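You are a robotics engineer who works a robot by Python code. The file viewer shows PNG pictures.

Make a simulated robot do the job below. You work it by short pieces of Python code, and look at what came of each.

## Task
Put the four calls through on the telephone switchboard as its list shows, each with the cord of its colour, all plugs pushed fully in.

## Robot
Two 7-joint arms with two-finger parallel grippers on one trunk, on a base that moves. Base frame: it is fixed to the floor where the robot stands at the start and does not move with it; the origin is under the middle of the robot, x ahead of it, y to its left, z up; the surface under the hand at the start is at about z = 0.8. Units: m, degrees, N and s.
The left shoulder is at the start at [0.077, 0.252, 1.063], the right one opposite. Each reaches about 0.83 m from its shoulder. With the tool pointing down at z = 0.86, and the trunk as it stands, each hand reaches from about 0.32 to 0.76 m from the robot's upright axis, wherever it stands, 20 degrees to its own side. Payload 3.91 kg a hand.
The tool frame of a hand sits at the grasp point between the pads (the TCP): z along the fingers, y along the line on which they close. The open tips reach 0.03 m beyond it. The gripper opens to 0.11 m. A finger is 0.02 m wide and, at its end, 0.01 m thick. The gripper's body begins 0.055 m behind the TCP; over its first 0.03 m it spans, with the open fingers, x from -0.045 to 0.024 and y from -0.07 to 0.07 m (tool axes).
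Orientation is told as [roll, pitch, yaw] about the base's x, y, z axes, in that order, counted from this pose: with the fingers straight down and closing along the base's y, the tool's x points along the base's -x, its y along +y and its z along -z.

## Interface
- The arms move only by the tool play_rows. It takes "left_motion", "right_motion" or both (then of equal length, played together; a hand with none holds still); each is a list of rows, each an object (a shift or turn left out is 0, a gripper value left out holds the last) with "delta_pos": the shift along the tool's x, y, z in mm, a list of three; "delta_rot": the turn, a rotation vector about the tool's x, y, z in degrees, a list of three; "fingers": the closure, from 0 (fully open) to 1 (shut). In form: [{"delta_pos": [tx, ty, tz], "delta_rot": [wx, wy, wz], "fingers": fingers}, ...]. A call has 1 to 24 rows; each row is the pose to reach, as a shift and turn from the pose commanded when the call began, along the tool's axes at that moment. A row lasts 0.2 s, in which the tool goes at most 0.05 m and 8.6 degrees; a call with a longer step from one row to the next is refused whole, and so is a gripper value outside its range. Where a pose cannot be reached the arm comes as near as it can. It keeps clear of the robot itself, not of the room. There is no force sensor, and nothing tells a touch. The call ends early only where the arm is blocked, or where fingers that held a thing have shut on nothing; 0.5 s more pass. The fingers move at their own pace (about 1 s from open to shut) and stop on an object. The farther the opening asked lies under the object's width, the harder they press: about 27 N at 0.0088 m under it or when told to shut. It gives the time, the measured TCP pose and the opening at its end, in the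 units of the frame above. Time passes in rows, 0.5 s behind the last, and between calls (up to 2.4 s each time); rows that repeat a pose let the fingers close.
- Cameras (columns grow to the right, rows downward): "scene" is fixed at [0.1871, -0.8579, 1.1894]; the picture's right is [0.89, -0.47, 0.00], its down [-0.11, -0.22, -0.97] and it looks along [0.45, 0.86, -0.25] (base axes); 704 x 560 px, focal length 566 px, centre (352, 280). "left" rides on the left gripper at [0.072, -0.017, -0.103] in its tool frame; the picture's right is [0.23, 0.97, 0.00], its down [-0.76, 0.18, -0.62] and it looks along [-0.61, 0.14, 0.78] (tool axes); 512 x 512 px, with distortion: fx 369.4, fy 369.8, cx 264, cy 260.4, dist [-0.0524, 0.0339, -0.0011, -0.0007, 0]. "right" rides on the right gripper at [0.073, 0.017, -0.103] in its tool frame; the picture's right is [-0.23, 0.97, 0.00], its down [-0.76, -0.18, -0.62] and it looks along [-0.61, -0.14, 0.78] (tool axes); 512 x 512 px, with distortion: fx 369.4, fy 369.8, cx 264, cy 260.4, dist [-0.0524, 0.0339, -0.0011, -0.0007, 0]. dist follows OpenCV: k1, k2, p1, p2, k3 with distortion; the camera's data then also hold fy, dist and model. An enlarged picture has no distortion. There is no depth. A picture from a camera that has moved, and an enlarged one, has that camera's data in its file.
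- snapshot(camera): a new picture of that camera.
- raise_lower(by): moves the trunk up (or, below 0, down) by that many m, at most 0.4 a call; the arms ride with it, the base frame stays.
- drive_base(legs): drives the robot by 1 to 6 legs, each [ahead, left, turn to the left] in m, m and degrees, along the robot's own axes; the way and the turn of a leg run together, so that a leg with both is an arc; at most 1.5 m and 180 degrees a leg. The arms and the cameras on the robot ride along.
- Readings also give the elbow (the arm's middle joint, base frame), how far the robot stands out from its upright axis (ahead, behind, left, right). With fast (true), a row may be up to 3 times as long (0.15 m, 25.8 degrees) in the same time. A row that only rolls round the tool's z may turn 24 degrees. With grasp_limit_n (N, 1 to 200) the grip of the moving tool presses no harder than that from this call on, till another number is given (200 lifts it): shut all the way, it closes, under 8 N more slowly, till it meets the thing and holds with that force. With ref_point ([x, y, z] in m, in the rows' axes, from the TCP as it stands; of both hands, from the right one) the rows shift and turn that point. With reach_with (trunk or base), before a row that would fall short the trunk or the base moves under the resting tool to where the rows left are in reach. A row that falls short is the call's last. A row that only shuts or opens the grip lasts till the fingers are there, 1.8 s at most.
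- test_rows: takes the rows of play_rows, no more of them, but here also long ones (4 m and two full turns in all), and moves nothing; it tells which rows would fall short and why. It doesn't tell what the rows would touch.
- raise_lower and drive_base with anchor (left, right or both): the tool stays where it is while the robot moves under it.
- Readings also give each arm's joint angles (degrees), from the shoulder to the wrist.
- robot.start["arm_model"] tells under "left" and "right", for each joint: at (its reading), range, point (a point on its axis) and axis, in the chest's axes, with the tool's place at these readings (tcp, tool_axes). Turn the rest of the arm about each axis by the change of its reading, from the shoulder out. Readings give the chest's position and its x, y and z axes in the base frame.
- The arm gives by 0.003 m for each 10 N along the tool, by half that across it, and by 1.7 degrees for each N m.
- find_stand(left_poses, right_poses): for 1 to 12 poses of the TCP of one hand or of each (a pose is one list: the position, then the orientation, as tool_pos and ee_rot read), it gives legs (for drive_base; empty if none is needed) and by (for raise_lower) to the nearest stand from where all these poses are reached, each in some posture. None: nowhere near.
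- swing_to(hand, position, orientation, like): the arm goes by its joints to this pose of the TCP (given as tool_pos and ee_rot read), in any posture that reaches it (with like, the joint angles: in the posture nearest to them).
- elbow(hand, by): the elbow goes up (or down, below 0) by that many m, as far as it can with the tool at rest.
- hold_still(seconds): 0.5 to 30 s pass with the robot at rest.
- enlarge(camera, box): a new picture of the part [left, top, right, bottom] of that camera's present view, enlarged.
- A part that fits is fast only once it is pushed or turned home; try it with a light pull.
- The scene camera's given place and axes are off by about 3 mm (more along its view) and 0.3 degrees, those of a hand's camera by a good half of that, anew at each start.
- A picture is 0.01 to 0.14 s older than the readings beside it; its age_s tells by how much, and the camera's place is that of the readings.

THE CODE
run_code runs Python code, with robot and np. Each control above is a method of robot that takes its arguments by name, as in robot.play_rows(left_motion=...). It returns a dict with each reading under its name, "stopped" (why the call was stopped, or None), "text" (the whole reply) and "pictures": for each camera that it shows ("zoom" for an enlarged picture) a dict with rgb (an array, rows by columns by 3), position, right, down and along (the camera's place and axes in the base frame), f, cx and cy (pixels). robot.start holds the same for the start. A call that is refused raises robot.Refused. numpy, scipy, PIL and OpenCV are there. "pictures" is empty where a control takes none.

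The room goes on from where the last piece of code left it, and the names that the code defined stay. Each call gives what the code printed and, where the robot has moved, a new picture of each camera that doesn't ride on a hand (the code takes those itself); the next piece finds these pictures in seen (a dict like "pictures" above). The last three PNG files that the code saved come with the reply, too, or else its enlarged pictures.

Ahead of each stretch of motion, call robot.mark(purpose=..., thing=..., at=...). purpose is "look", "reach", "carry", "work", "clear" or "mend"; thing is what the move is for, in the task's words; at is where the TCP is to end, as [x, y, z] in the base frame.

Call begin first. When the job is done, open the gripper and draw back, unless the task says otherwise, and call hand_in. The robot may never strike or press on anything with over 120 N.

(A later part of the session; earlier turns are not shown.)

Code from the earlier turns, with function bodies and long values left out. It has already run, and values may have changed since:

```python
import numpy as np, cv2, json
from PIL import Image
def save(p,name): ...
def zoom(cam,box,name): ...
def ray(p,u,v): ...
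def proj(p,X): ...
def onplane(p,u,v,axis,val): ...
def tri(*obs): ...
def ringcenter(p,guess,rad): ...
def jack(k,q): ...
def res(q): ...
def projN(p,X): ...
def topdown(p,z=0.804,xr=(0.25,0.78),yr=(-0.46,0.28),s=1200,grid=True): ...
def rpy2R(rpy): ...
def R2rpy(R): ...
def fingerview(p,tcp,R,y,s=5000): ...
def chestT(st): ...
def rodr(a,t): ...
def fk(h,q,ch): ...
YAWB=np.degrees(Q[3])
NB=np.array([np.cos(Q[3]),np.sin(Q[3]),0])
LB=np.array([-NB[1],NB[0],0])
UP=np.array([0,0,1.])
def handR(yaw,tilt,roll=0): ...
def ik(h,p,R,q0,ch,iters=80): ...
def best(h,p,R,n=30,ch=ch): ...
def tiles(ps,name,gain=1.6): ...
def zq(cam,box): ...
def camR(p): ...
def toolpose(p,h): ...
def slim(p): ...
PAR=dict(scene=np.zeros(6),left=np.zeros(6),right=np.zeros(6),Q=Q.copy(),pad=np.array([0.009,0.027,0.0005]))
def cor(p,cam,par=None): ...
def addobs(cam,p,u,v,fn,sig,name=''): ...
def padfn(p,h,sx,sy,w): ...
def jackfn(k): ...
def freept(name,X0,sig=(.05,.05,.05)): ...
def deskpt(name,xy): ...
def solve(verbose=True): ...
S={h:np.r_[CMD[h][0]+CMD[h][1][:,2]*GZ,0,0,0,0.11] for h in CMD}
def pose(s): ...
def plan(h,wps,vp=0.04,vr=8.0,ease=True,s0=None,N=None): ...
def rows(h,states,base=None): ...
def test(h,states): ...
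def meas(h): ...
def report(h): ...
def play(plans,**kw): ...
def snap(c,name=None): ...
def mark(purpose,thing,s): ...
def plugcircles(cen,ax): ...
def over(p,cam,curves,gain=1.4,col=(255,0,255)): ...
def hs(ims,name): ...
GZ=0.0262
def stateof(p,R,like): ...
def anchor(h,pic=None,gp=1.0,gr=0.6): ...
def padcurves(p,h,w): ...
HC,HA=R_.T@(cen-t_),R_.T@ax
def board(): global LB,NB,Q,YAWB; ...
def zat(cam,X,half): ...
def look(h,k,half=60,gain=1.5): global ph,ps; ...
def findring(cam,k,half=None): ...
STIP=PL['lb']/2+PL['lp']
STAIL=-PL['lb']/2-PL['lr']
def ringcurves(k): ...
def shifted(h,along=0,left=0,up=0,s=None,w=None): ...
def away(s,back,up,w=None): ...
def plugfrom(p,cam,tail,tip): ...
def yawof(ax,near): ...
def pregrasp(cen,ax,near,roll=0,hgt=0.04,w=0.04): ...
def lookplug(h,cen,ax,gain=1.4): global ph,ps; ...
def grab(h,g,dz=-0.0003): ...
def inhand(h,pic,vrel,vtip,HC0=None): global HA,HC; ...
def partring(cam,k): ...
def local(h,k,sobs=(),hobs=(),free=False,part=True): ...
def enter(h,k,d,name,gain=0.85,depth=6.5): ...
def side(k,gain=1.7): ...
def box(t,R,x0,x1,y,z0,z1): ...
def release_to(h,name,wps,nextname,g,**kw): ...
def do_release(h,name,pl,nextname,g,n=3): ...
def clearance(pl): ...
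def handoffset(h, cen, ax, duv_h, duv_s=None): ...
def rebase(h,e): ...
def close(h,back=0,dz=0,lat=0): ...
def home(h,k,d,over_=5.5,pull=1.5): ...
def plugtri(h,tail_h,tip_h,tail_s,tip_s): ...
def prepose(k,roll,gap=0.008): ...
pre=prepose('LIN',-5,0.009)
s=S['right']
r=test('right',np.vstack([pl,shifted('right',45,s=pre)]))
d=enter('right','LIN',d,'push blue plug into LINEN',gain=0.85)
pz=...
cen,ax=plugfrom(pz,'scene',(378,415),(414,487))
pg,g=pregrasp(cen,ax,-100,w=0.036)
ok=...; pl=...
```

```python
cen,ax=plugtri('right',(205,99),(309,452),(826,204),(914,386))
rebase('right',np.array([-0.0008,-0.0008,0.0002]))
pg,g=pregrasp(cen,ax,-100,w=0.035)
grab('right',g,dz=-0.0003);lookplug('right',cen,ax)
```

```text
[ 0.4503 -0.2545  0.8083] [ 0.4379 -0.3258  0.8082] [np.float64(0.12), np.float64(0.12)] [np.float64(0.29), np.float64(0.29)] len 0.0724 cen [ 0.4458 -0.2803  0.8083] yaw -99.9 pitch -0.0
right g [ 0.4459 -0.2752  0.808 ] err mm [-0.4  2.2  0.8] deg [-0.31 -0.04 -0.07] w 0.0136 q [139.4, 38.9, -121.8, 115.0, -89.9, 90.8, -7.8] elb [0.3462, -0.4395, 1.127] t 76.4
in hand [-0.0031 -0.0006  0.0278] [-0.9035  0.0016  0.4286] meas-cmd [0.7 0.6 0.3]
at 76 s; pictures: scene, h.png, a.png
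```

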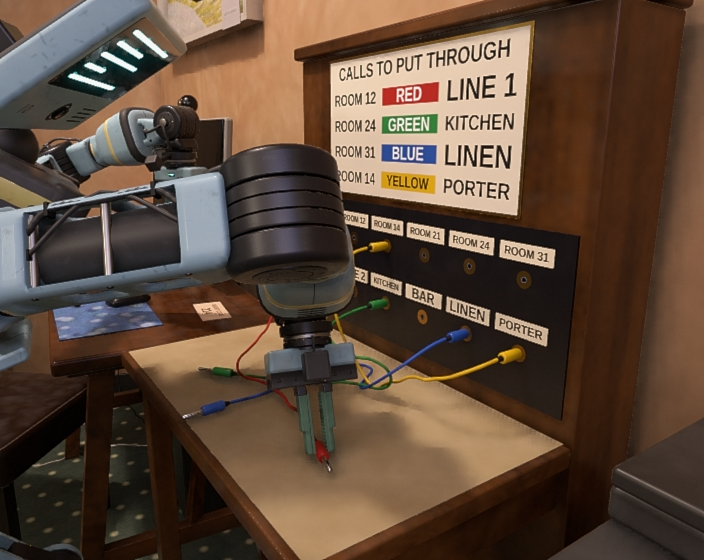

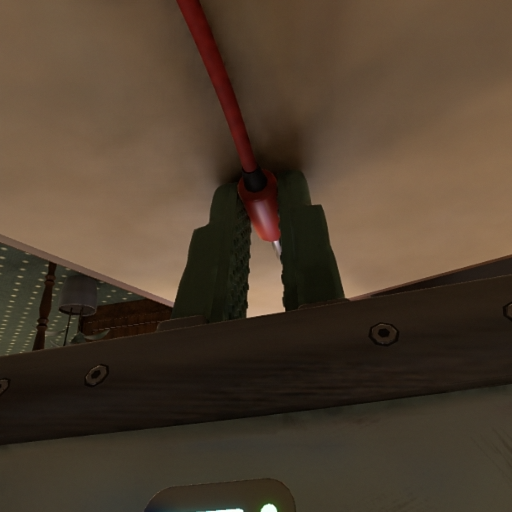

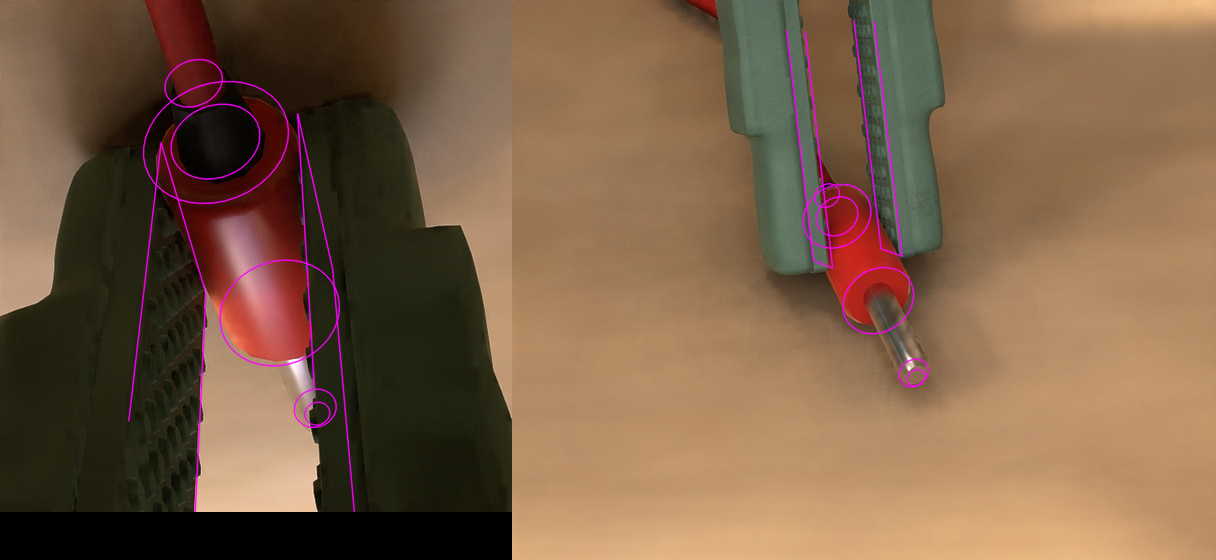

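```python
inhand('right',ph,183,433)
rebase('right',np.array([0.0006,0.0007,0.0]))
pre=prepose('R12',15,0.009);s=S['right']
pl=plan('right',[s+[0.004,0.025,0.06,4,-1,0,0],[0.485,-0.12,1.01,-55,21,4,0],[0.53,0.025,1.035,-15,24,12,0],pre+np.r_[-NB*0.04-LB*0.002+UP*0.008,-3,0,-1,0],pre],vr=8.3,vp=0.04)
print(pl,clearance(pl));r=test('right',np.vstack([pl,shifted('right',45,s=pre)]))
if 'every row' in r['text']:
    mark('carry','red cord plug to ROOM 12',shifted('right',38,s=pre));play({'right':pl})
    d,axx,rings=local('right','R12');look('right','R12')
```

```text
up mm, pitch [ 0.8397 -0.0375] HC [-0.0035  0.      0.0271] HA [-0.906   0.      0.4232]
[[  0.4478  -0.2698   0.8271 -99.0822  24.6832   0.       0.    ]
 [  0.4504  -0.2545   0.862  -96.4196  24.0948   0.       0.    ]
 [  0.4543  -0.235    0.8948 -91.9794  23.4473   0.1612   0.    ]
 [  0.4595  -0.2134   0.9263 -85.5414  22.7517   0.6579   0.    ]
 [  0.4656  -0.19     0.9556 -77.8429  22.0772   1.3833   0.    ]
 [  0.4719  -0.1668   0.9798 -69.9828  21.5293   2.2097   0.    ]
 [  0.4785  -0.143    0.9987 -62.1219  21.1434   3.1097   0.    ]
 [  0.4857  -0.1174   1.0108 -54.2555  21.0022   4.1008   0.    ]
 [  0.4929  -0.0887   1.0186 -46.4162  21.2651   5.4519   0.    ]
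 [  0.5002  -0.0581   1.0252 -38.6195  21.8522   7.1539   0.    ]
 [  0.5082  -0.0277   1.0304 -30.8209  22.6067   8.9693   0.    ]
 [  0.5179   0.0006   1.0338 -22.9712  23.3746  10.6642   0.    ]
 [  0.5299   0.0249   1.035  -15.0474  23.9971  11.9937   0.    ]
 [  0.5458   0.044    1.0296  -7.0586  24.4975  12.8115   0.    ]
 [  0.5689   0.061    1.0181   0.9377  24.9432  13.538    0.    ]
 [  0.6036   0.0721   1.0079   5.9904  25.0375  14.5123   0.    ]
 [  0.6241   0.0746   1.0043   7.0575  25.0375  15.       0.    ]] [0.196 0.198 0.198 0.199 0.195 0.189 0.183 0.178 0.174 0.171 0.167 0.162
 0.154 0.136 0.111 0.075 0.054]
18 every row is in reach
right g [0.6233 0.0772 1.0072] err mm [-0.8  2.6  2.9] deg [-0.07 -0.17  0.21] w 0.0136 q [138.9, 6.0, -91.0, 73.7, -90.3, 70.9, -113.7] elb [0.3986, -0.2577, 1.1588] t 80.3
 ring R11 [2.6 2.1] [0.985 0.982]
 partring R12 [10.5  0.2] inliers 310 of 555
x [-0.8 -0.8  0.1  0.2  0.1  0.   0.   0.   0.   0.   0. ] res [0.5 0.4]
FIT tip-jack along,left,up mm [-10.36   2.9    1.31] axis yaw,pitch err [0.31 0.11] cmd [-9. -0.  0.]
tip-jack along,left,up mm [-9.28  3.75  1.21] axis yaw,pitch err [0.3  0.12] meas-cmd [-0.7  3.5  1.1]
at 80 s; pictures: scene, h.png, a.png, b.png
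```

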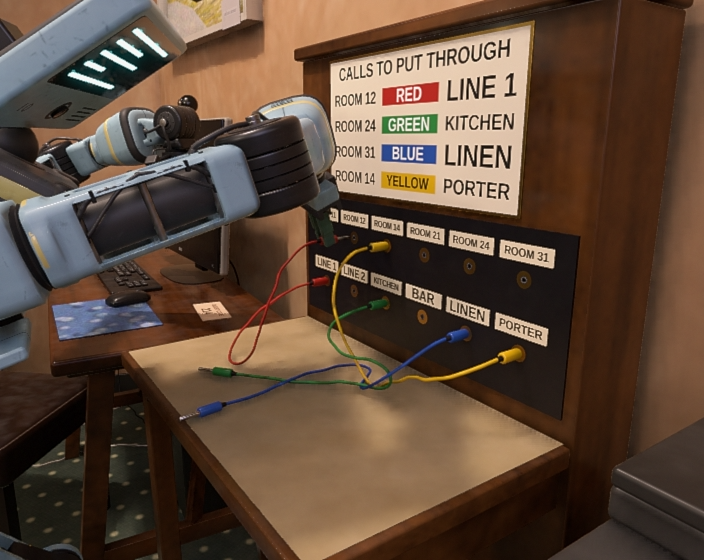

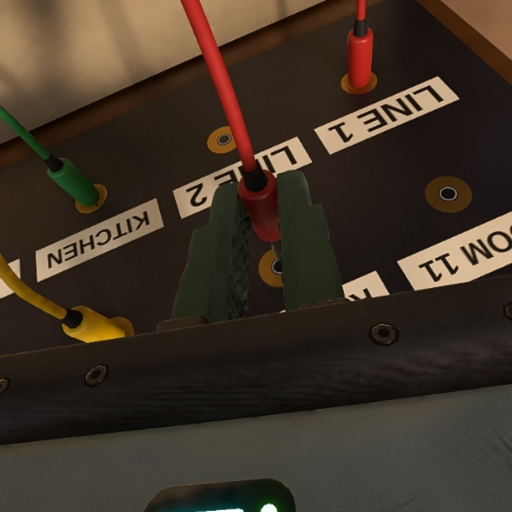

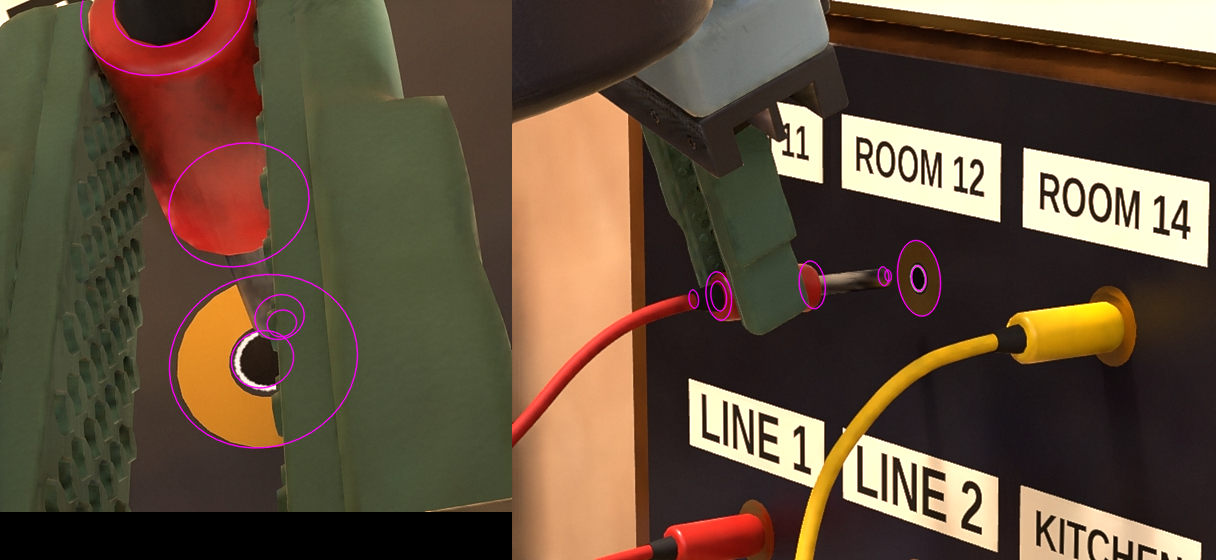

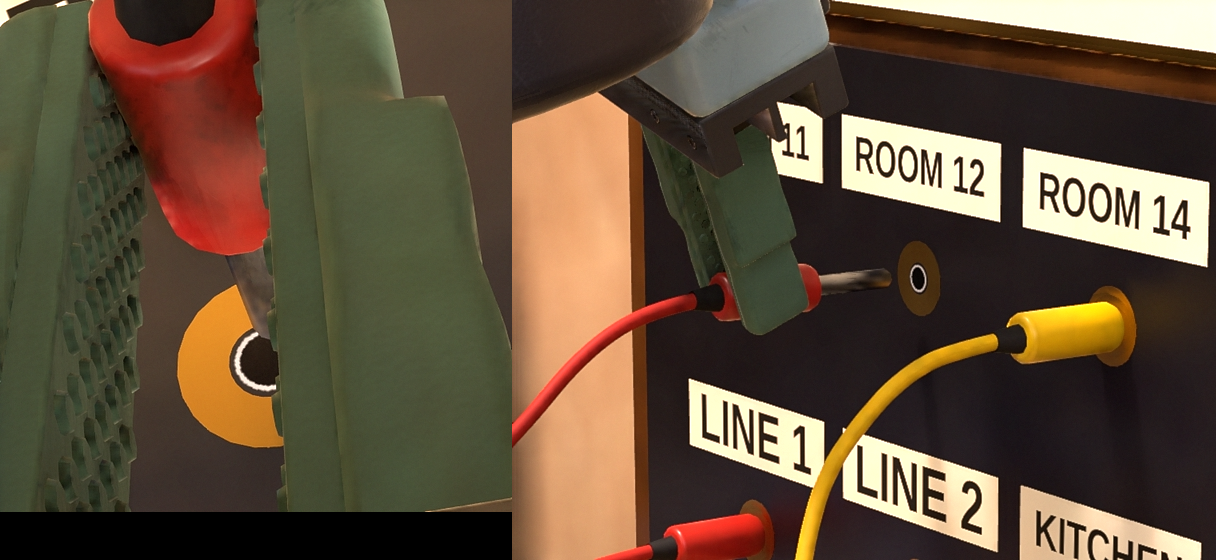

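```python
d,axx,rings=local('right','R12',[(ps,(888-512,277.5),STIP),(ps,(694-512,300.5),STAIL)])
d=enter('right','R12',d,'push red plug into ROOM 12',gain=0.7);look('right','R12')
if d[0]>3.8 and np.hypot(d[1],d[2])<1.4:
    home('right','R12',d)
    pz=zq('scene',[160,270,450,500]);tiles([pz],'c.png',1.3);Image.fromarray(topdown(cor(pz,'scene'))).save('top.png')
```

```text
ring R11 [2.6 2.2] [0.985 0.982]
 partring R12 [10.5  0.2] inliers 310 of 555
x [-0.4 -0.9 -0.2  0.4 -0.   0.4 -0.1 -0.2  0.5  0.2  0. ] res [1.  0.6 0.4 0.3]
FIT tip-jack along,left,up mm [-9.74  2.95  0.78] axis yaw,pitch err [0.43 0.06] cmd [-9. -0.  0.]
right g [0.6403 0.0762 1.0046] err mm [-0.2  1.6  0.8] deg [ 0.02 -0.17  0.25] w 0.0136 q [138.0, 4.6, -90.8, 68.8, -89.9, 70.6, -117.5] elb [0.3993, -0.2495, 1.1533] t 81.4
 ring R11 [10.5 18.7] [0.986 0.981]
 partring R12 [20.7 15. ] inliers 264 of 512
x [-1.4 -1.1 -0.9 -0.   0.3  0.2  0.   0.   0.   0.   0. ] res [0.5 0.5]
FIT tip-jack along,left,up mm [7.23 0.03 0.33] axis yaw,pitch err [0.35 0.25] cmd [ 7.2 -2.1 -0.5]
tip-jack along,left,up mm [9.12 1.12 1.45] axis yaw,pitch err [0.29 0.33] meas-cmd [1.4 3.1 1.7]
right g [0.662  0.0784 1.0048] err mm [-5.7  0.5  1.1] deg [-0.16  0.13  0.26] w 0.0136 q [136.9, 1.0, -90.2, 59.5, -88.6, 71.1, -123.6] elb [0.3992, -0.2277, 1.1456] t 82.5
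right g [0.6623 0.0805 1.0041] err mm [1.3 3.3 0.2] deg [ 0.12 -0.47  0.29] w 0.0136 q [137.1, 1.9, -90.4, 61.5, -89.4, 70.4, -122.2] elb [0.3997, -0.2331, 1.1482] t 83.2
at 83 s; pictures: scene, side.png, c.png, top.png
```

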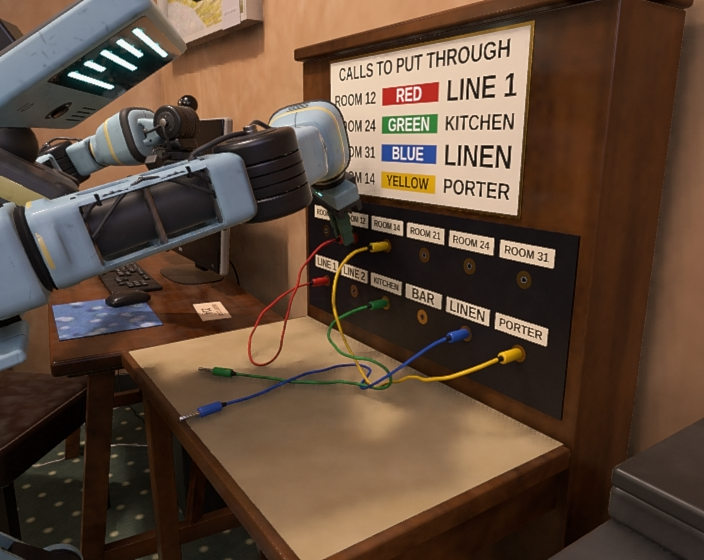

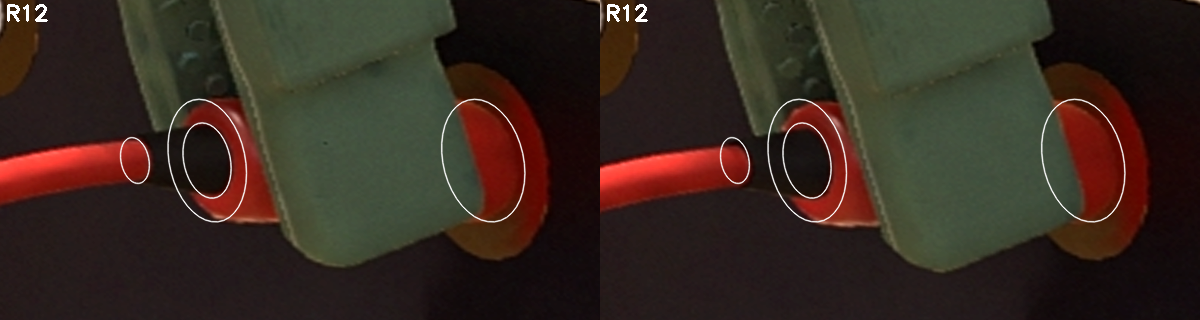

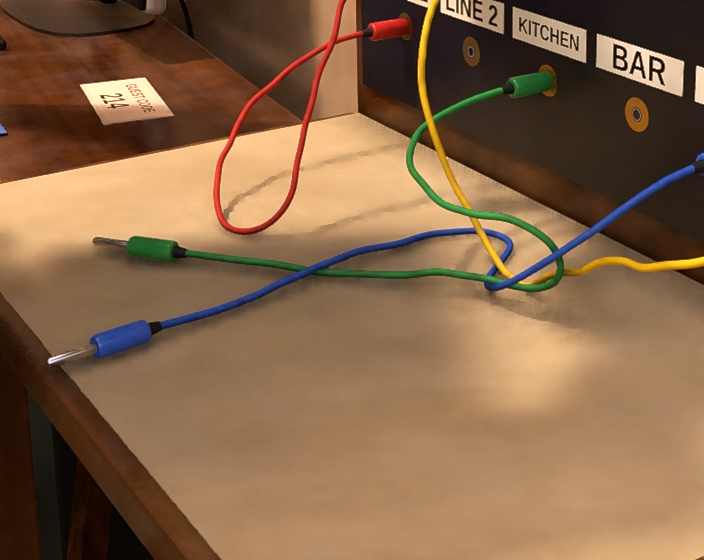

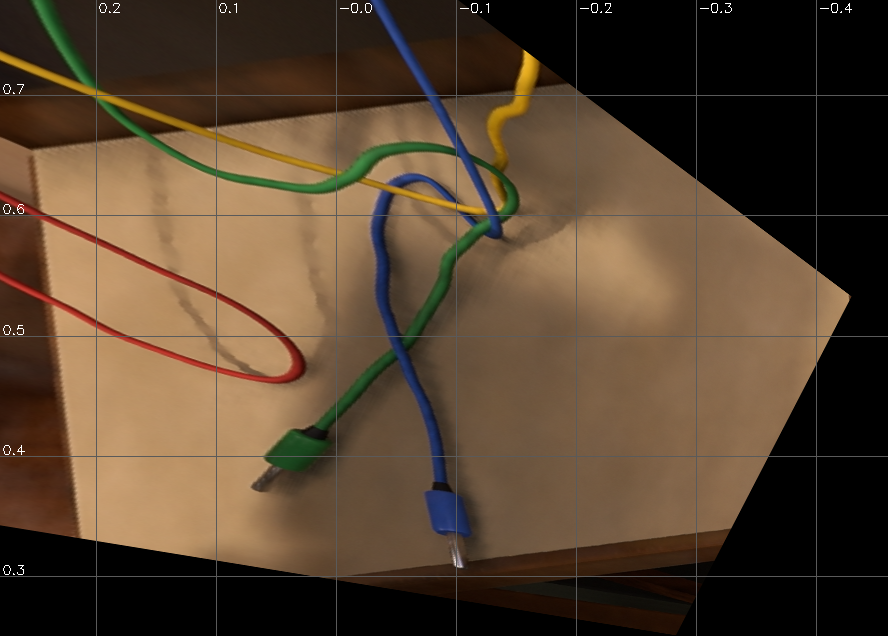

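```python
cen,ax=plugfrom(pz,'scene',(161,326),(50,362))
pg,g=pregrasp(cen,ax,-165,w=0.036)
rebase('right',np.array([0,0.0008,0.0]))
pl,ok=release_to('right','',[[0.54,0.01,1.055,-35,18,9,0.034],[0.42,-0.075,0.965,-110,16,2,0.036],pg],'',g,vp=0.046,vr=8.3)
if ok:
    do_release('right','red cord plug in ROOM 12',pl,'blue cord second plug',g)
    lookplug('right',cen,ax)
    tiles([zq('scene',[305,325,423,419])],'c.png',1.3)
```

```text
len 0.0709 cen [ 0.3517 -0.1009  0.8075] yaw -167.4
[[   0.6623    0.078     1.0037    7.0575   25.0375   15.        0.032 ]
 [   0.654     0.0721    1.0259    7.0575   25.0375   15.        0.032 ]
 [   0.6242    0.054     1.0472    4.3483   24.442    14.5802    0.0321]
 [   0.6008    0.0419    1.0511   -3.7934   22.7456   13.3404    0.0326]
 [   0.5834    0.0332    1.053   -11.9038   21.1841   12.1355    0.033 ]
 [   0.568     0.0254    1.0542  -19.9836   19.788    10.9725    0.0334]
 [   0.5532    0.0176    1.0548  -28.0382   18.6352    9.8691    0.0337]
 [   0.5379    0.0087    1.055   -36.0612   17.9481    8.878     0.034 ]
 [   0.5225   -0.0014    1.0529  -44.0584   17.5751    7.9612    0.0343]
 [   0.5077   -0.0119    1.0478  -52.0482   17.2364    7.0586    0.0346]
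 [   0.4936   -0.0224    1.0402  -60.033    16.934     6.1814    0.0349]
 [   0.4802   -0.0328    1.0306  -68.0147   16.67      5.3411    0.0352]
 [   0.4674   -0.0427    1.0194  -75.9953   16.4464    4.5494    0.0354]
 [   0.4552   -0.0521    1.0071  -83.9767   16.2655    3.818     0.0356]
 [   0.4437   -0.0605    0.9941  -91.9604   16.1296    3.1588    0.0358]
 [   0.4328   -0.0678    0.981   -99.9474   16.0408    2.584     0.0359]
 [   0.4225   -0.0737    0.9682 -107.9383   16.0017    2.1061    0.036 ]
 [   0.4129   -0.0784    0.9555 -115.9258   16.1364    1.7088    0.036 ]
 [   0.4037   -0.0829    0.9417 -123.8837   16.7148    1.3323    0.036 ]
 [   0.3949   -0.0871    0.9266 -131.8016   17.6793    0.9832    0.036 ]
 [   0.3868   -0.0908    0.9106 -139.6778   18.9572    0.6712    0.036 ]
 [   0.3791   -0.0939    0.8937 -147.5169   20.4783    0.4055    0.036 ]
 [   0.3721   -0.0963    0.8761 -155.327    22.1752    0.1952    0.036 ]
 [   0.3657   -0.098     0.8578 -163.119    23.9823    0.0494    0.036 ]
 [   0.3624   -0.0985    0.8475 -167.4011   25.        0.        0.036 ]]
24 every row is in reach
right g [0.6235 0.055  1.046 ] err mm [-0.9  1.1 -1.3] deg [-0.24 -0.39 -0.12] w 0.0315 q [142.9, 7.5, -90.0, 72.3, -87.0, 74.9, -114.2] elb [0.3903, -0.2654, 1.1813] t 84.3
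right g [ 0.3617 -0.0973  0.848 ] err mm [-0.8  1.2  0.6] deg [ 0.04 -0.2   0.  ] w 0.0346 q [144.8, 21.5, -119.2, 110.9, -52.4, 75.3, 59.8] elb [0.3776, -0.3481, 1.1711] t 89.2
in hand [0.0082 0.0003 0.0681] [-0.9079 -0.0019  0.4191] meas-cmd [-1.   0.1  1.5]
at 89 s; pictures: scene, h.png, a.png, c.png
```

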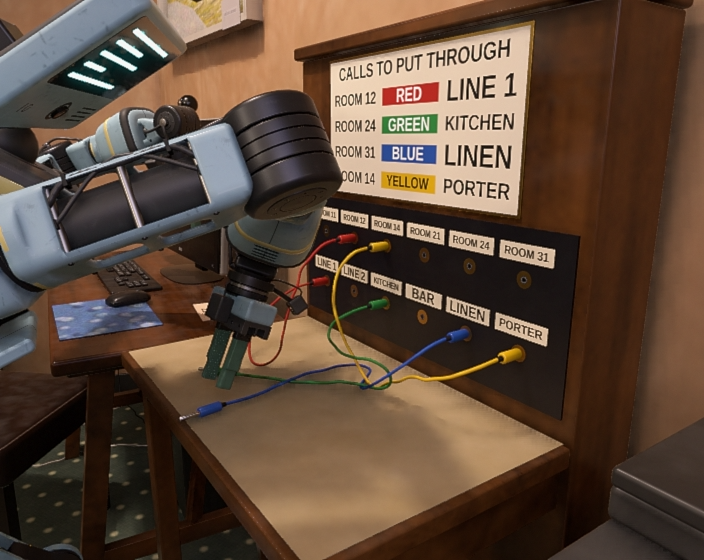

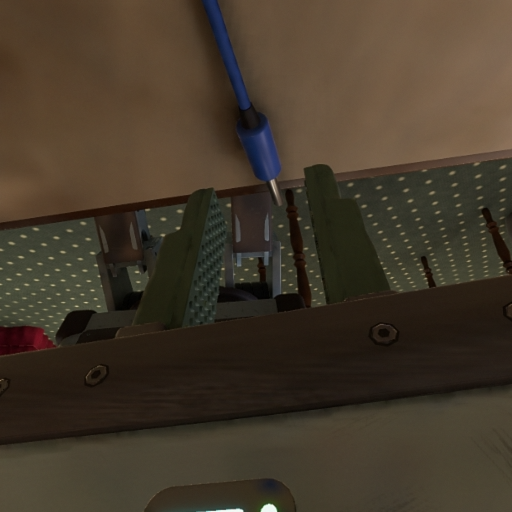

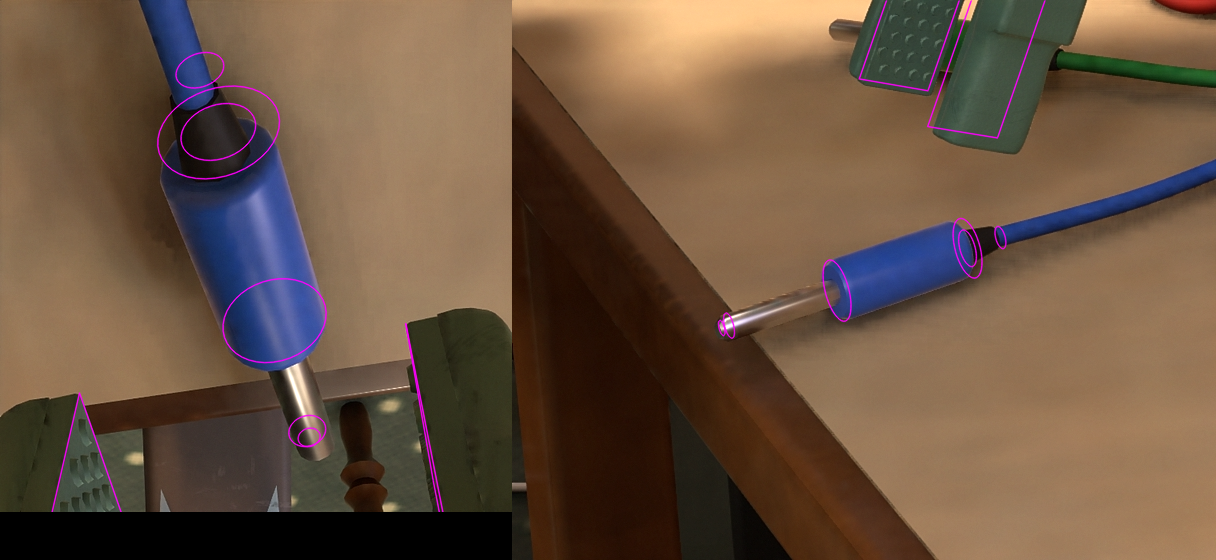

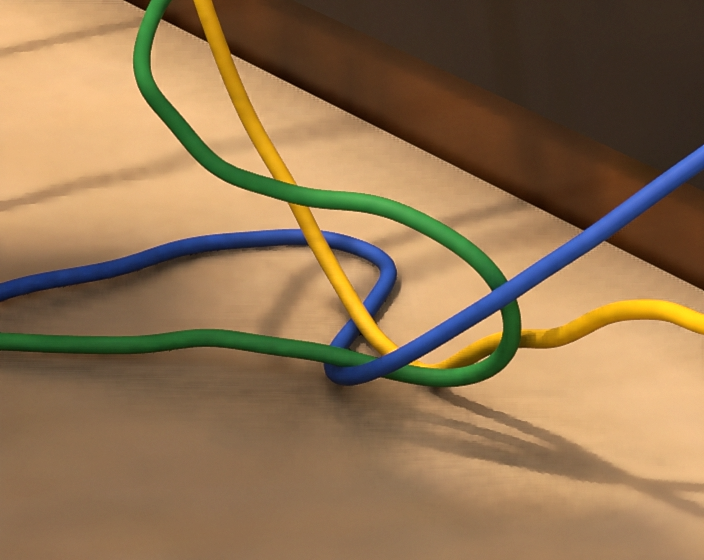

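```python
cen,ax=plugtri('right',(194,94),(315,450),(1000,236),(719,328))
rebase('right',np.array([-0.0003,0.0003,0.0003]))
pg,g=pregrasp(cen,ax,-165,w=0.035)
grab('right',g,dz=-0.0003);lookplug('right',cen,ax)
```

```text
[ 0.3764 -0.0949  0.8086] [ 0.3054 -0.1122  0.8087] [np.float64(1.24), np.float64(1.24)] [np.float64(0.63), np.float64(0.63)] len 0.073 cen [ 0.3506 -0.1012  0.8087] yaw -166.3 pitch 0.0
right g [ 0.351  -0.1001  0.8083] err mm [-2.6  0.3  1.2] deg [-0.06 -0.12 -0.02] w 0.0135 q [140.9, 20.5, -121.8, 112.4, -57.1, 71.2, 60.9] elb [0.3864, -0.3442, 1.149] t 90.9
in hand [ 0.0013 -0.      0.0275] [-0.9077  0.0003  0.4196] meas-cmd [-3.7 -0.9  2.1]
at 91 s; pictures: scene, h.png, a.png
```

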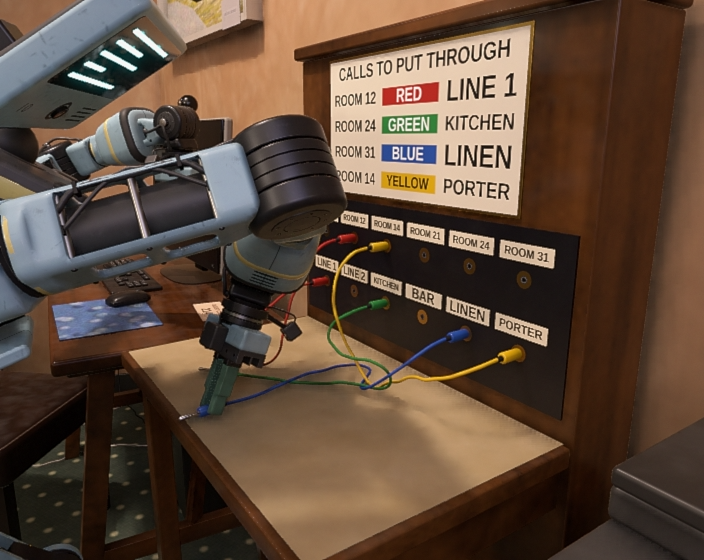

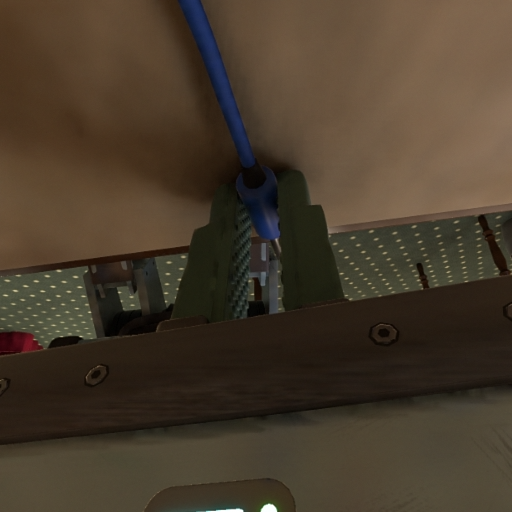

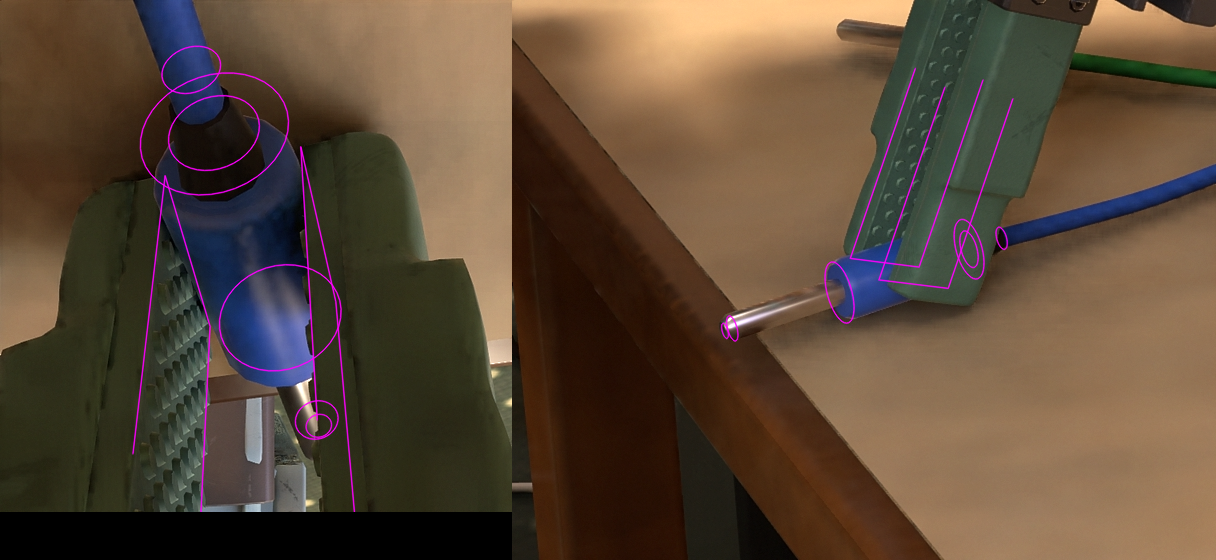

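```python
inhand('right',ph,201,459,HC0=[-0.0005,0,0.0283])
pre=prepose('R31',-12,0.010);s=S['right']
pl=plan('right',[s+[0.012,-0.002,0.05,10,-2,0,0],[0.48,-0.215,0.975,-82,20,-3,0],pre+np.r_[-NB*0.055+LB*0.008+UP*0.004,-16,-1,1,0],pre],vr=8.3,vp=0.04)
print(pl,clearance(pl));r=test('right',np.vstack([pl,shifted('right',45,s=pre)]))
if 'every row' in r['text']:
    mark('carry','blue cord plug to ROOM 31',shifted('right',39,s=pre));play({'right':pl})
    d,axx,rings=local('right','R31');look('right','R31')
```

```text
up mm, pitch [2.2314 0.127 ] HC [-0.0014  0.      0.0263] HA [-0.9072  0.      0.4206]
[[   0.3577   -0.1008    0.8278 -162.719    24.1438    0.        0.    ]
 [   0.367    -0.1028    0.8603 -155.2182   22.9088   -0.0011    0.    ]
 [   0.3777   -0.1078    0.8809 -147.2738   22.3044   -0.0699    0.    ]
 [   0.3889   -0.1163    0.8989 -139.3244   21.7756   -0.2329    0.    ]
 [   0.4006   -0.1275    0.9147 -131.3711   21.3187   -0.4746    0.    ]
 [   0.4126   -0.1407    0.9285 -123.4148   20.931    -0.7816    0.    ]
 [   0.425    -0.155     0.9405 -115.4567   20.6108   -1.142     0.    ]
 [   0.4377   -0.1701    0.9509 -107.4977   20.3574   -1.5447    0.    ]
 [   0.4506   -0.1851    0.9598  -99.5386   20.1707   -1.9793    0.    ]
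 [   0.4638   -0.1995    0.9674  -91.5806   20.0515   -2.4357    0.    ]
 [   0.4772   -0.2125    0.9738  -83.6249   20.0015   -2.9038    0.    ]
 [   0.4906   -0.225     0.9794  -75.6792   20.0523   -3.4431    0.    ]
 [   0.5036   -0.2389    0.9848  -67.7609   20.2516   -4.1688    0.    ]
 [   0.5166   -0.2536    0.9899  -59.8737   20.5745   -5.0377    0.    ]
 [   0.5297   -0.2685    0.9946  -52.0165   20.9939   -6.0026    0.    ]
 [   0.5433   -0.2827    0.9988  -44.1845   21.4835   -7.0173    0.    ]
 [   0.5577   -0.2957    1.0024  -36.3702   22.0173   -8.0364    0.    ]
 [   0.5732   -0.3067    1.0052  -28.5641   22.57     -9.0155    0.    ]
 [   0.5901   -0.315     1.0072  -20.7554   23.1164   -9.91      0.    ]
 [   0.6086   -0.32      1.0083  -12.9332   23.6312  -10.675     0.    ]
 [   0.6301   -0.3215    1.0081   -5.092    24.1033  -11.2748    0.    ]
 [   0.658    -0.3221    1.006     2.7474   24.5962  -11.7609    0.    ]
 [   0.6744   -0.3222    1.0044    7.0575   24.873   -12.        0.    ]] [0.191 0.184 0.177 0.173 0.171 0.171 0.173 0.176 0.18  0.18  0.176 0.167
 0.157 0.149 0.142 0.135 0.129 0.123 0.116 0.104 0.088 0.066 0.053]
24 every row is in reach
right g [ 0.6751 -0.323   1.0031] err mm [ 0.7 -0.7 -1.4] deg [-0.1  -0.03 -0.01] w 0.0135 q [147.3, 42.8, -106.4, 82.2, -94.9, 77.8, -150.6] elb [0.3204, -0.4557, 1.167] t 96.0
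 partring R31 [16.  14.4] inliers 227 of 425
x [-0.4 -1.2 -0.8 -0.1  0.2 -0.3  0.   0.   0.   0.   0. ] res [0.3]
FIT tip-jack along,left,up mm [-7.76 -2.19 -1.54] axis yaw,pitch err [-0.07  0.  ] cmd [-10.  -0.   0.]
tip-jack along,left,up mm [-7.02 -0.75 -0.48] axis yaw,pitch err [-0.    0.06] meas-cmd [ 3.  -0.3 -0.6]
at 96 s; pictures: scene, h.png, a.png, b.png
```

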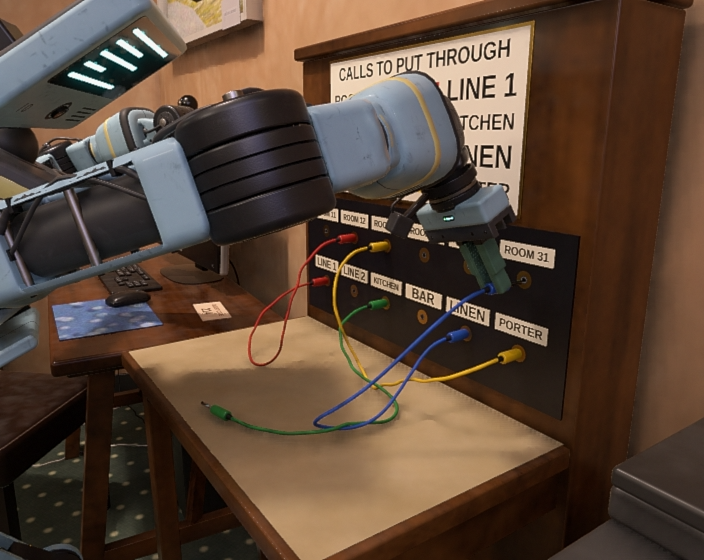

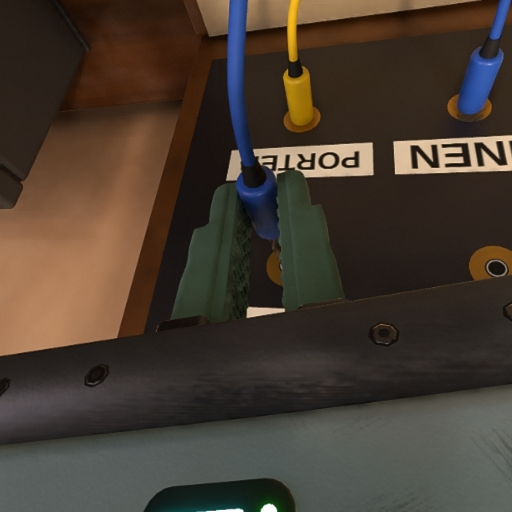

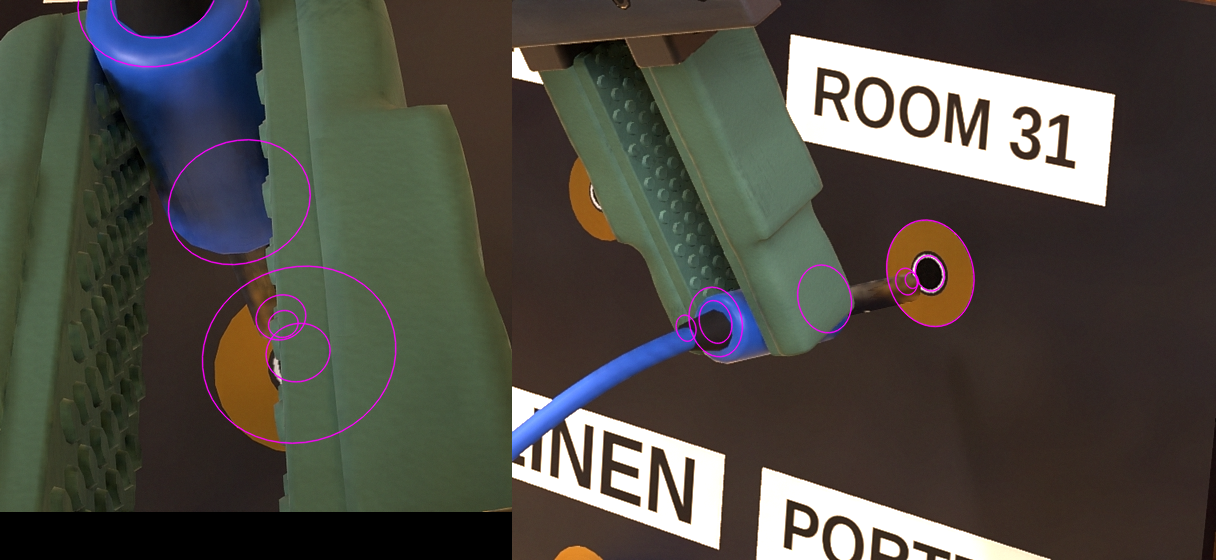

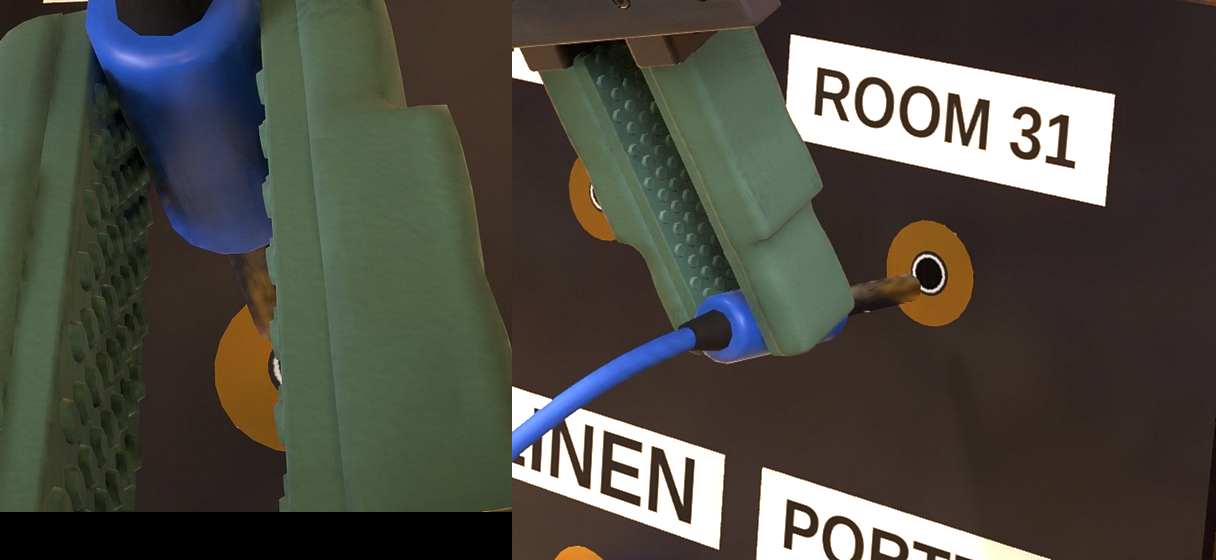

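```python
d,axx,rings=local('right','R31',[(ps,(913-512,287),STIP),(ps,(687-512,337),STAIL)])
d=enter('right','R31',d,'push blue plug into ROOM 31',gain=0.7);look('right','R31')
if d[0]>3.8 and np.hypot(d[1],d[2])<1.4:
    home('right','R31',d)
    pz=zq('scene',[160,270,450,500]);tiles([pz],'c.png',1.3);Image.fromarray(topdown(cor(pz,'scene'))).save('top.png')
```

```text
partring R31 [16.  14.4] inliers 227 of 425
x [-0.5 -1.2 -0.9 -0.  -0.2 -0.2  0.4  0.1  0.3 -0.3 -0.1] res [0.2 0.2 0.5]
FIT tip-jack along,left,up mm [-7.92 -2.17 -1.69] axis yaw,pitch err [-0.03  0.2 ] cmd [-10.  -0.   0.]
right g [ 0.6885 -0.3208  1.0061] err mm [ 0.1 -1.7  0.4] deg [-0.19 -0.05 -0.25] w 0.0135 q [146.5, 40.5, -106.0, 78.4, -94.5, 77.7, -152.0] elb [0.3313, -0.444, 1.1667] t 97.5
 partring R31 [17.9  8.4] inliers 268 of 506
x [-0.3 -1.2 -0.4 -0.1  0.1 -0.2  0.   0.   0.   0.   0. ] res [0.2]
FIT tip-jack along,left,up mm [ 6.15 -0.48 -0.74] axis yaw,pitch err [-0.17 -0.07] cmd [4.4 1.5 1.2]
tip-jack along,left,up mm [ 6.72  1.03 -0.23] axis yaw,pitch err [-0.11 -0.04] meas-cmd [ 2.4 -0.1 -1.4]
right g [ 0.7124 -0.3182  1.005 ] err mm [-4.3 -2.7 -0.5] deg [-0.05  0.6  -0.23] w 0.0135 q [144.3, 35.7, -105.1, 68.9, -93.2, 77.4, -156.6] elb [0.3481, -0.4248, 1.1639] t 98.6
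right g [ 0.7123 -0.3183  1.0047] err mm [ 2.4 -2.  -0.9] deg [-0.03  0.09 -0.07] w 0.0135 q [144.6, 36.6, -105.1, 70.6, -93.9, 77.0, -155.7] elb [0.3412, -0.429, 1.1625] t 99.3
at 99 s; pictures: scene, side.png, c.png, top.png
```

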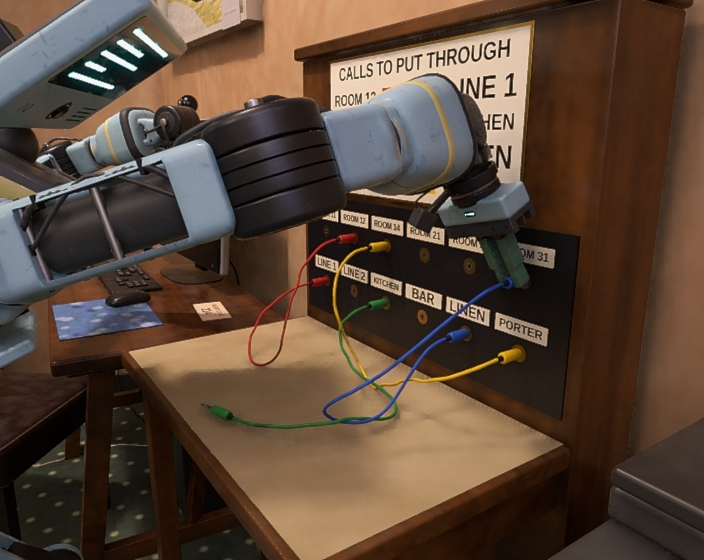

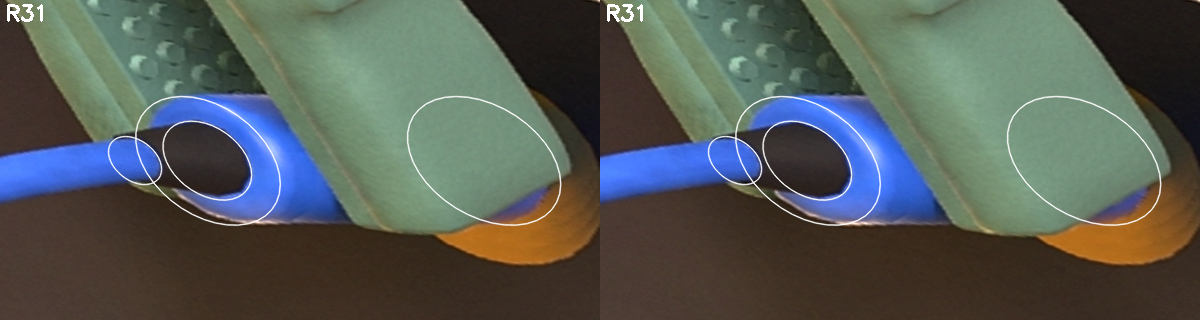

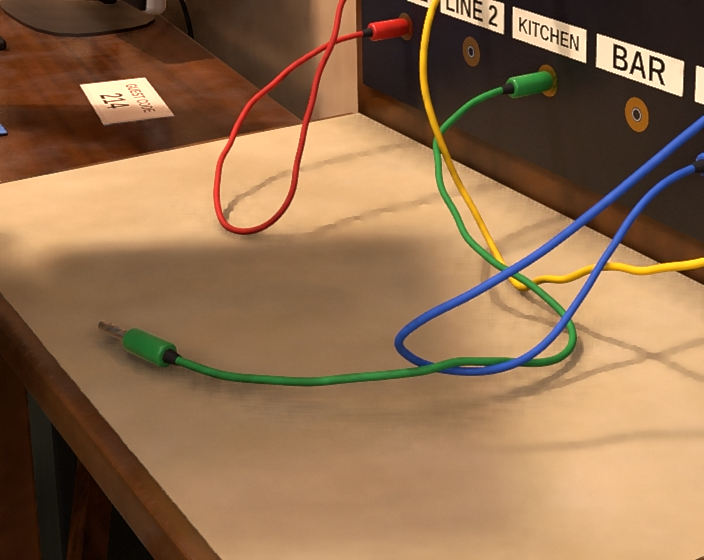

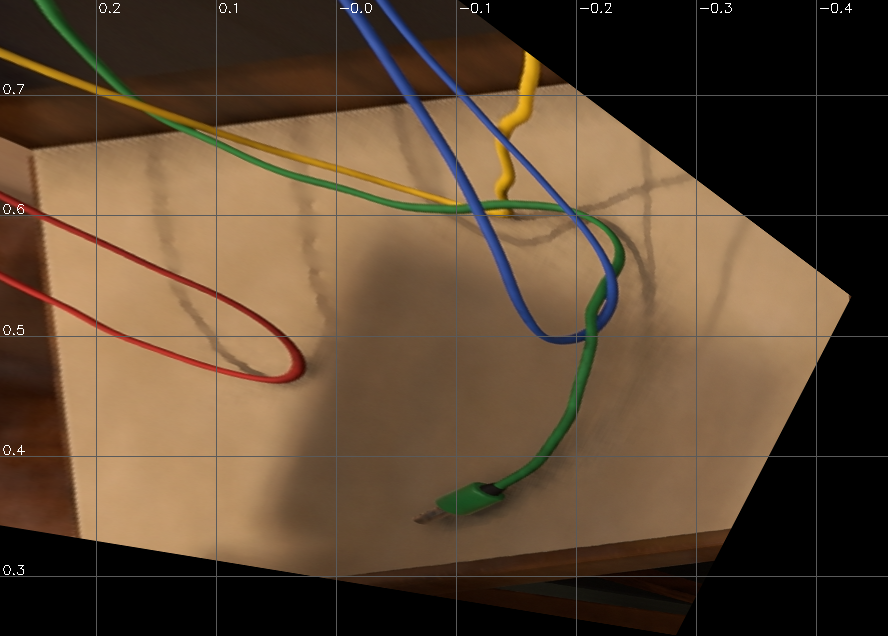

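```python
z=zq('scene',[165,365,283,459]);cen,ax=plugfrom(pz,'scene',(177,361),(100,324))
hs([over(z,'scene',plugcircles(cen,ax))],'a.png')
pg,g=pregrasp(cen,ax,-247,w=0.036)
print([(round(a_),np.round(q_)) for a_,q_,e_ in best('right',*pose(g),20)[:4]])
pl,ok=release_to('right','',[[0.60,-0.29,1.06,-45,16,-6,0.034],[0.45,-0.19,1.0,-150,10,0,0.036],[0.395,-0.15,0.925,-205,17,0,0.036],pg],'',g,vp=0.046,vr=8.4)
r=test('right',np.vstack([pl,g]))
```

```text
len 0.0736 cen [ 0.3623 -0.1186  0.8075] yaw 112.9
[(15, array([ 92.,  50., -67., 129., -90.,  81., 141.])), (15, array([ 142.,   46., -125.,  129.,  -73.,   46.,  135.])), (15, array([ 126.,   51., -107.,  129.,  -80.,   58.,  139.])), (15, array([ 136.,   49., -118.,  129.,  -76.,   51.,  137.]))]
[[   0.7115   -0.3161    1.0056    7.0575   24.873   -12.        0.032 ]
 [   0.7012   -0.3132    1.0284    7.0575   24.873   -12.        0.032 ]
 [   0.6701   -0.3056    1.0508    3.7141   24.1816  -11.5602    0.0321]
 [   0.6534   -0.3023    1.0548   -4.1305   22.6133  -10.5524    0.0325]
 [   0.6418   -0.3001    1.0569  -12.0243   21.1019   -9.5682    0.0328]
 [   0.6318   -0.2982    1.0583  -19.9679   19.6569   -8.6119    0.0331]
 [   0.6223   -0.2961    1.0592  -27.9656   18.2997   -7.6927    0.0334]
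 [   0.6125   -0.2937    1.0598  -36.025    17.0733   -6.8299    0.0337]
 [   0.6013   -0.2904    1.06    -44.1708   16.0786   -6.0675    0.034 ]
 [   0.5883   -0.2856    1.0595  -52.383    15.3328   -5.4059    0.0342]
 [   0.5754   -0.2796    1.058   -60.6105   14.6098   -4.7387    0.0344]
 [   0.5625   -0.2727    1.0555  -68.8509   13.9141   -4.0755    0.0346]
 [   0.5498   -0.2649    1.0522  -77.1055   13.2522   -3.4269    0.0349]
 [   0.5373   -0.2566    1.0481  -85.3746   12.6312   -2.8032    0.0351]
 [   0.525    -0.2478    1.0433  -93.6583   12.0578   -2.2151    0.0353]
 [   0.5129   -0.2387    1.0379 -101.9562   11.5393   -1.6729    0.0354]
 [   0.5011   -0.2296    1.032  -110.2675   11.0828   -1.1875    0.0356]
 [   0.4896   -0.2205    1.0258 -118.5907   10.6959   -0.7696    0.0357]
 [   0.4785   -0.2117    1.0192 -126.9241   10.3862   -0.4306    0.0359]
 [   0.4678   -0.2033    1.0123 -135.2654   10.1619   -0.1819    0.0359]
 [   0.4575   -0.1955    1.0054 -143.6121   10.0313   -0.0354    0.036 ]
 [   0.4477   -0.1884    0.9983 -151.961    10.0157    0.        0.036 ]
 [   0.4383   -0.1817    0.9898 -160.3001   10.4036    0.        0.036 ]
 [   0.4293   -0.1752    0.9798 -168.6086   11.2207    0.        0.036 ]
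 [   0.4207   -0.1689    0.9684 -176.8812   12.3478    0.        0.036 ]
 [   0.4125   -0.163     0.9562 -185.1251   13.6701    0.        0.036 ]
 [   0.4049   -0.1573    0.9434 -193.355    15.0773    0.        0.036 ]
 [   0.3978   -0.1521    0.9304 -201.5888   16.4607    0.        0.036 ]
 [   0.3912   -0.1472    0.9172 -209.8351   17.7679    0.        0.036 ]
 [   0.385    -0.1426    0.9032 -218.0642   19.1791    0.        0.036 ]
 [   0.3792   -0.1383    0.8884 -226.273    20.7043    0.        0.036 ]
 [   0.3739   -0.1343    0.8728 -234.463    22.3275    0.        0.036 ]
 [   0.369    -0.1306    0.8566 -242.6363   24.0328    0.        0.036 ]
 [   0.3666   -0.1288    0.8475 -247.1254   25.        0.        0.036 ]]
24 right hand would fall short: row 18, 19, 20, 21, 22, 23, 24 (row 18: joint 7 at its end (1 is at the shoulder); short by 0.004 m and 112.0 degrees; another posture of the arm reaches the last pose; with reach_with the robot looks for a place from which the rows are in reach)
24 right hand would fall short: row 17, 18, 19, 20, 21, 22, 23, 24 (row 17: joint 7 at its end (1 is at the shoulder); short by 0.01 m and 113.0 degrees; another posture of the arm reaches the last pose; with reach_with the robot looks for a place from which the rows are in reach)
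at 99 s; pictures: scene, a.png
```

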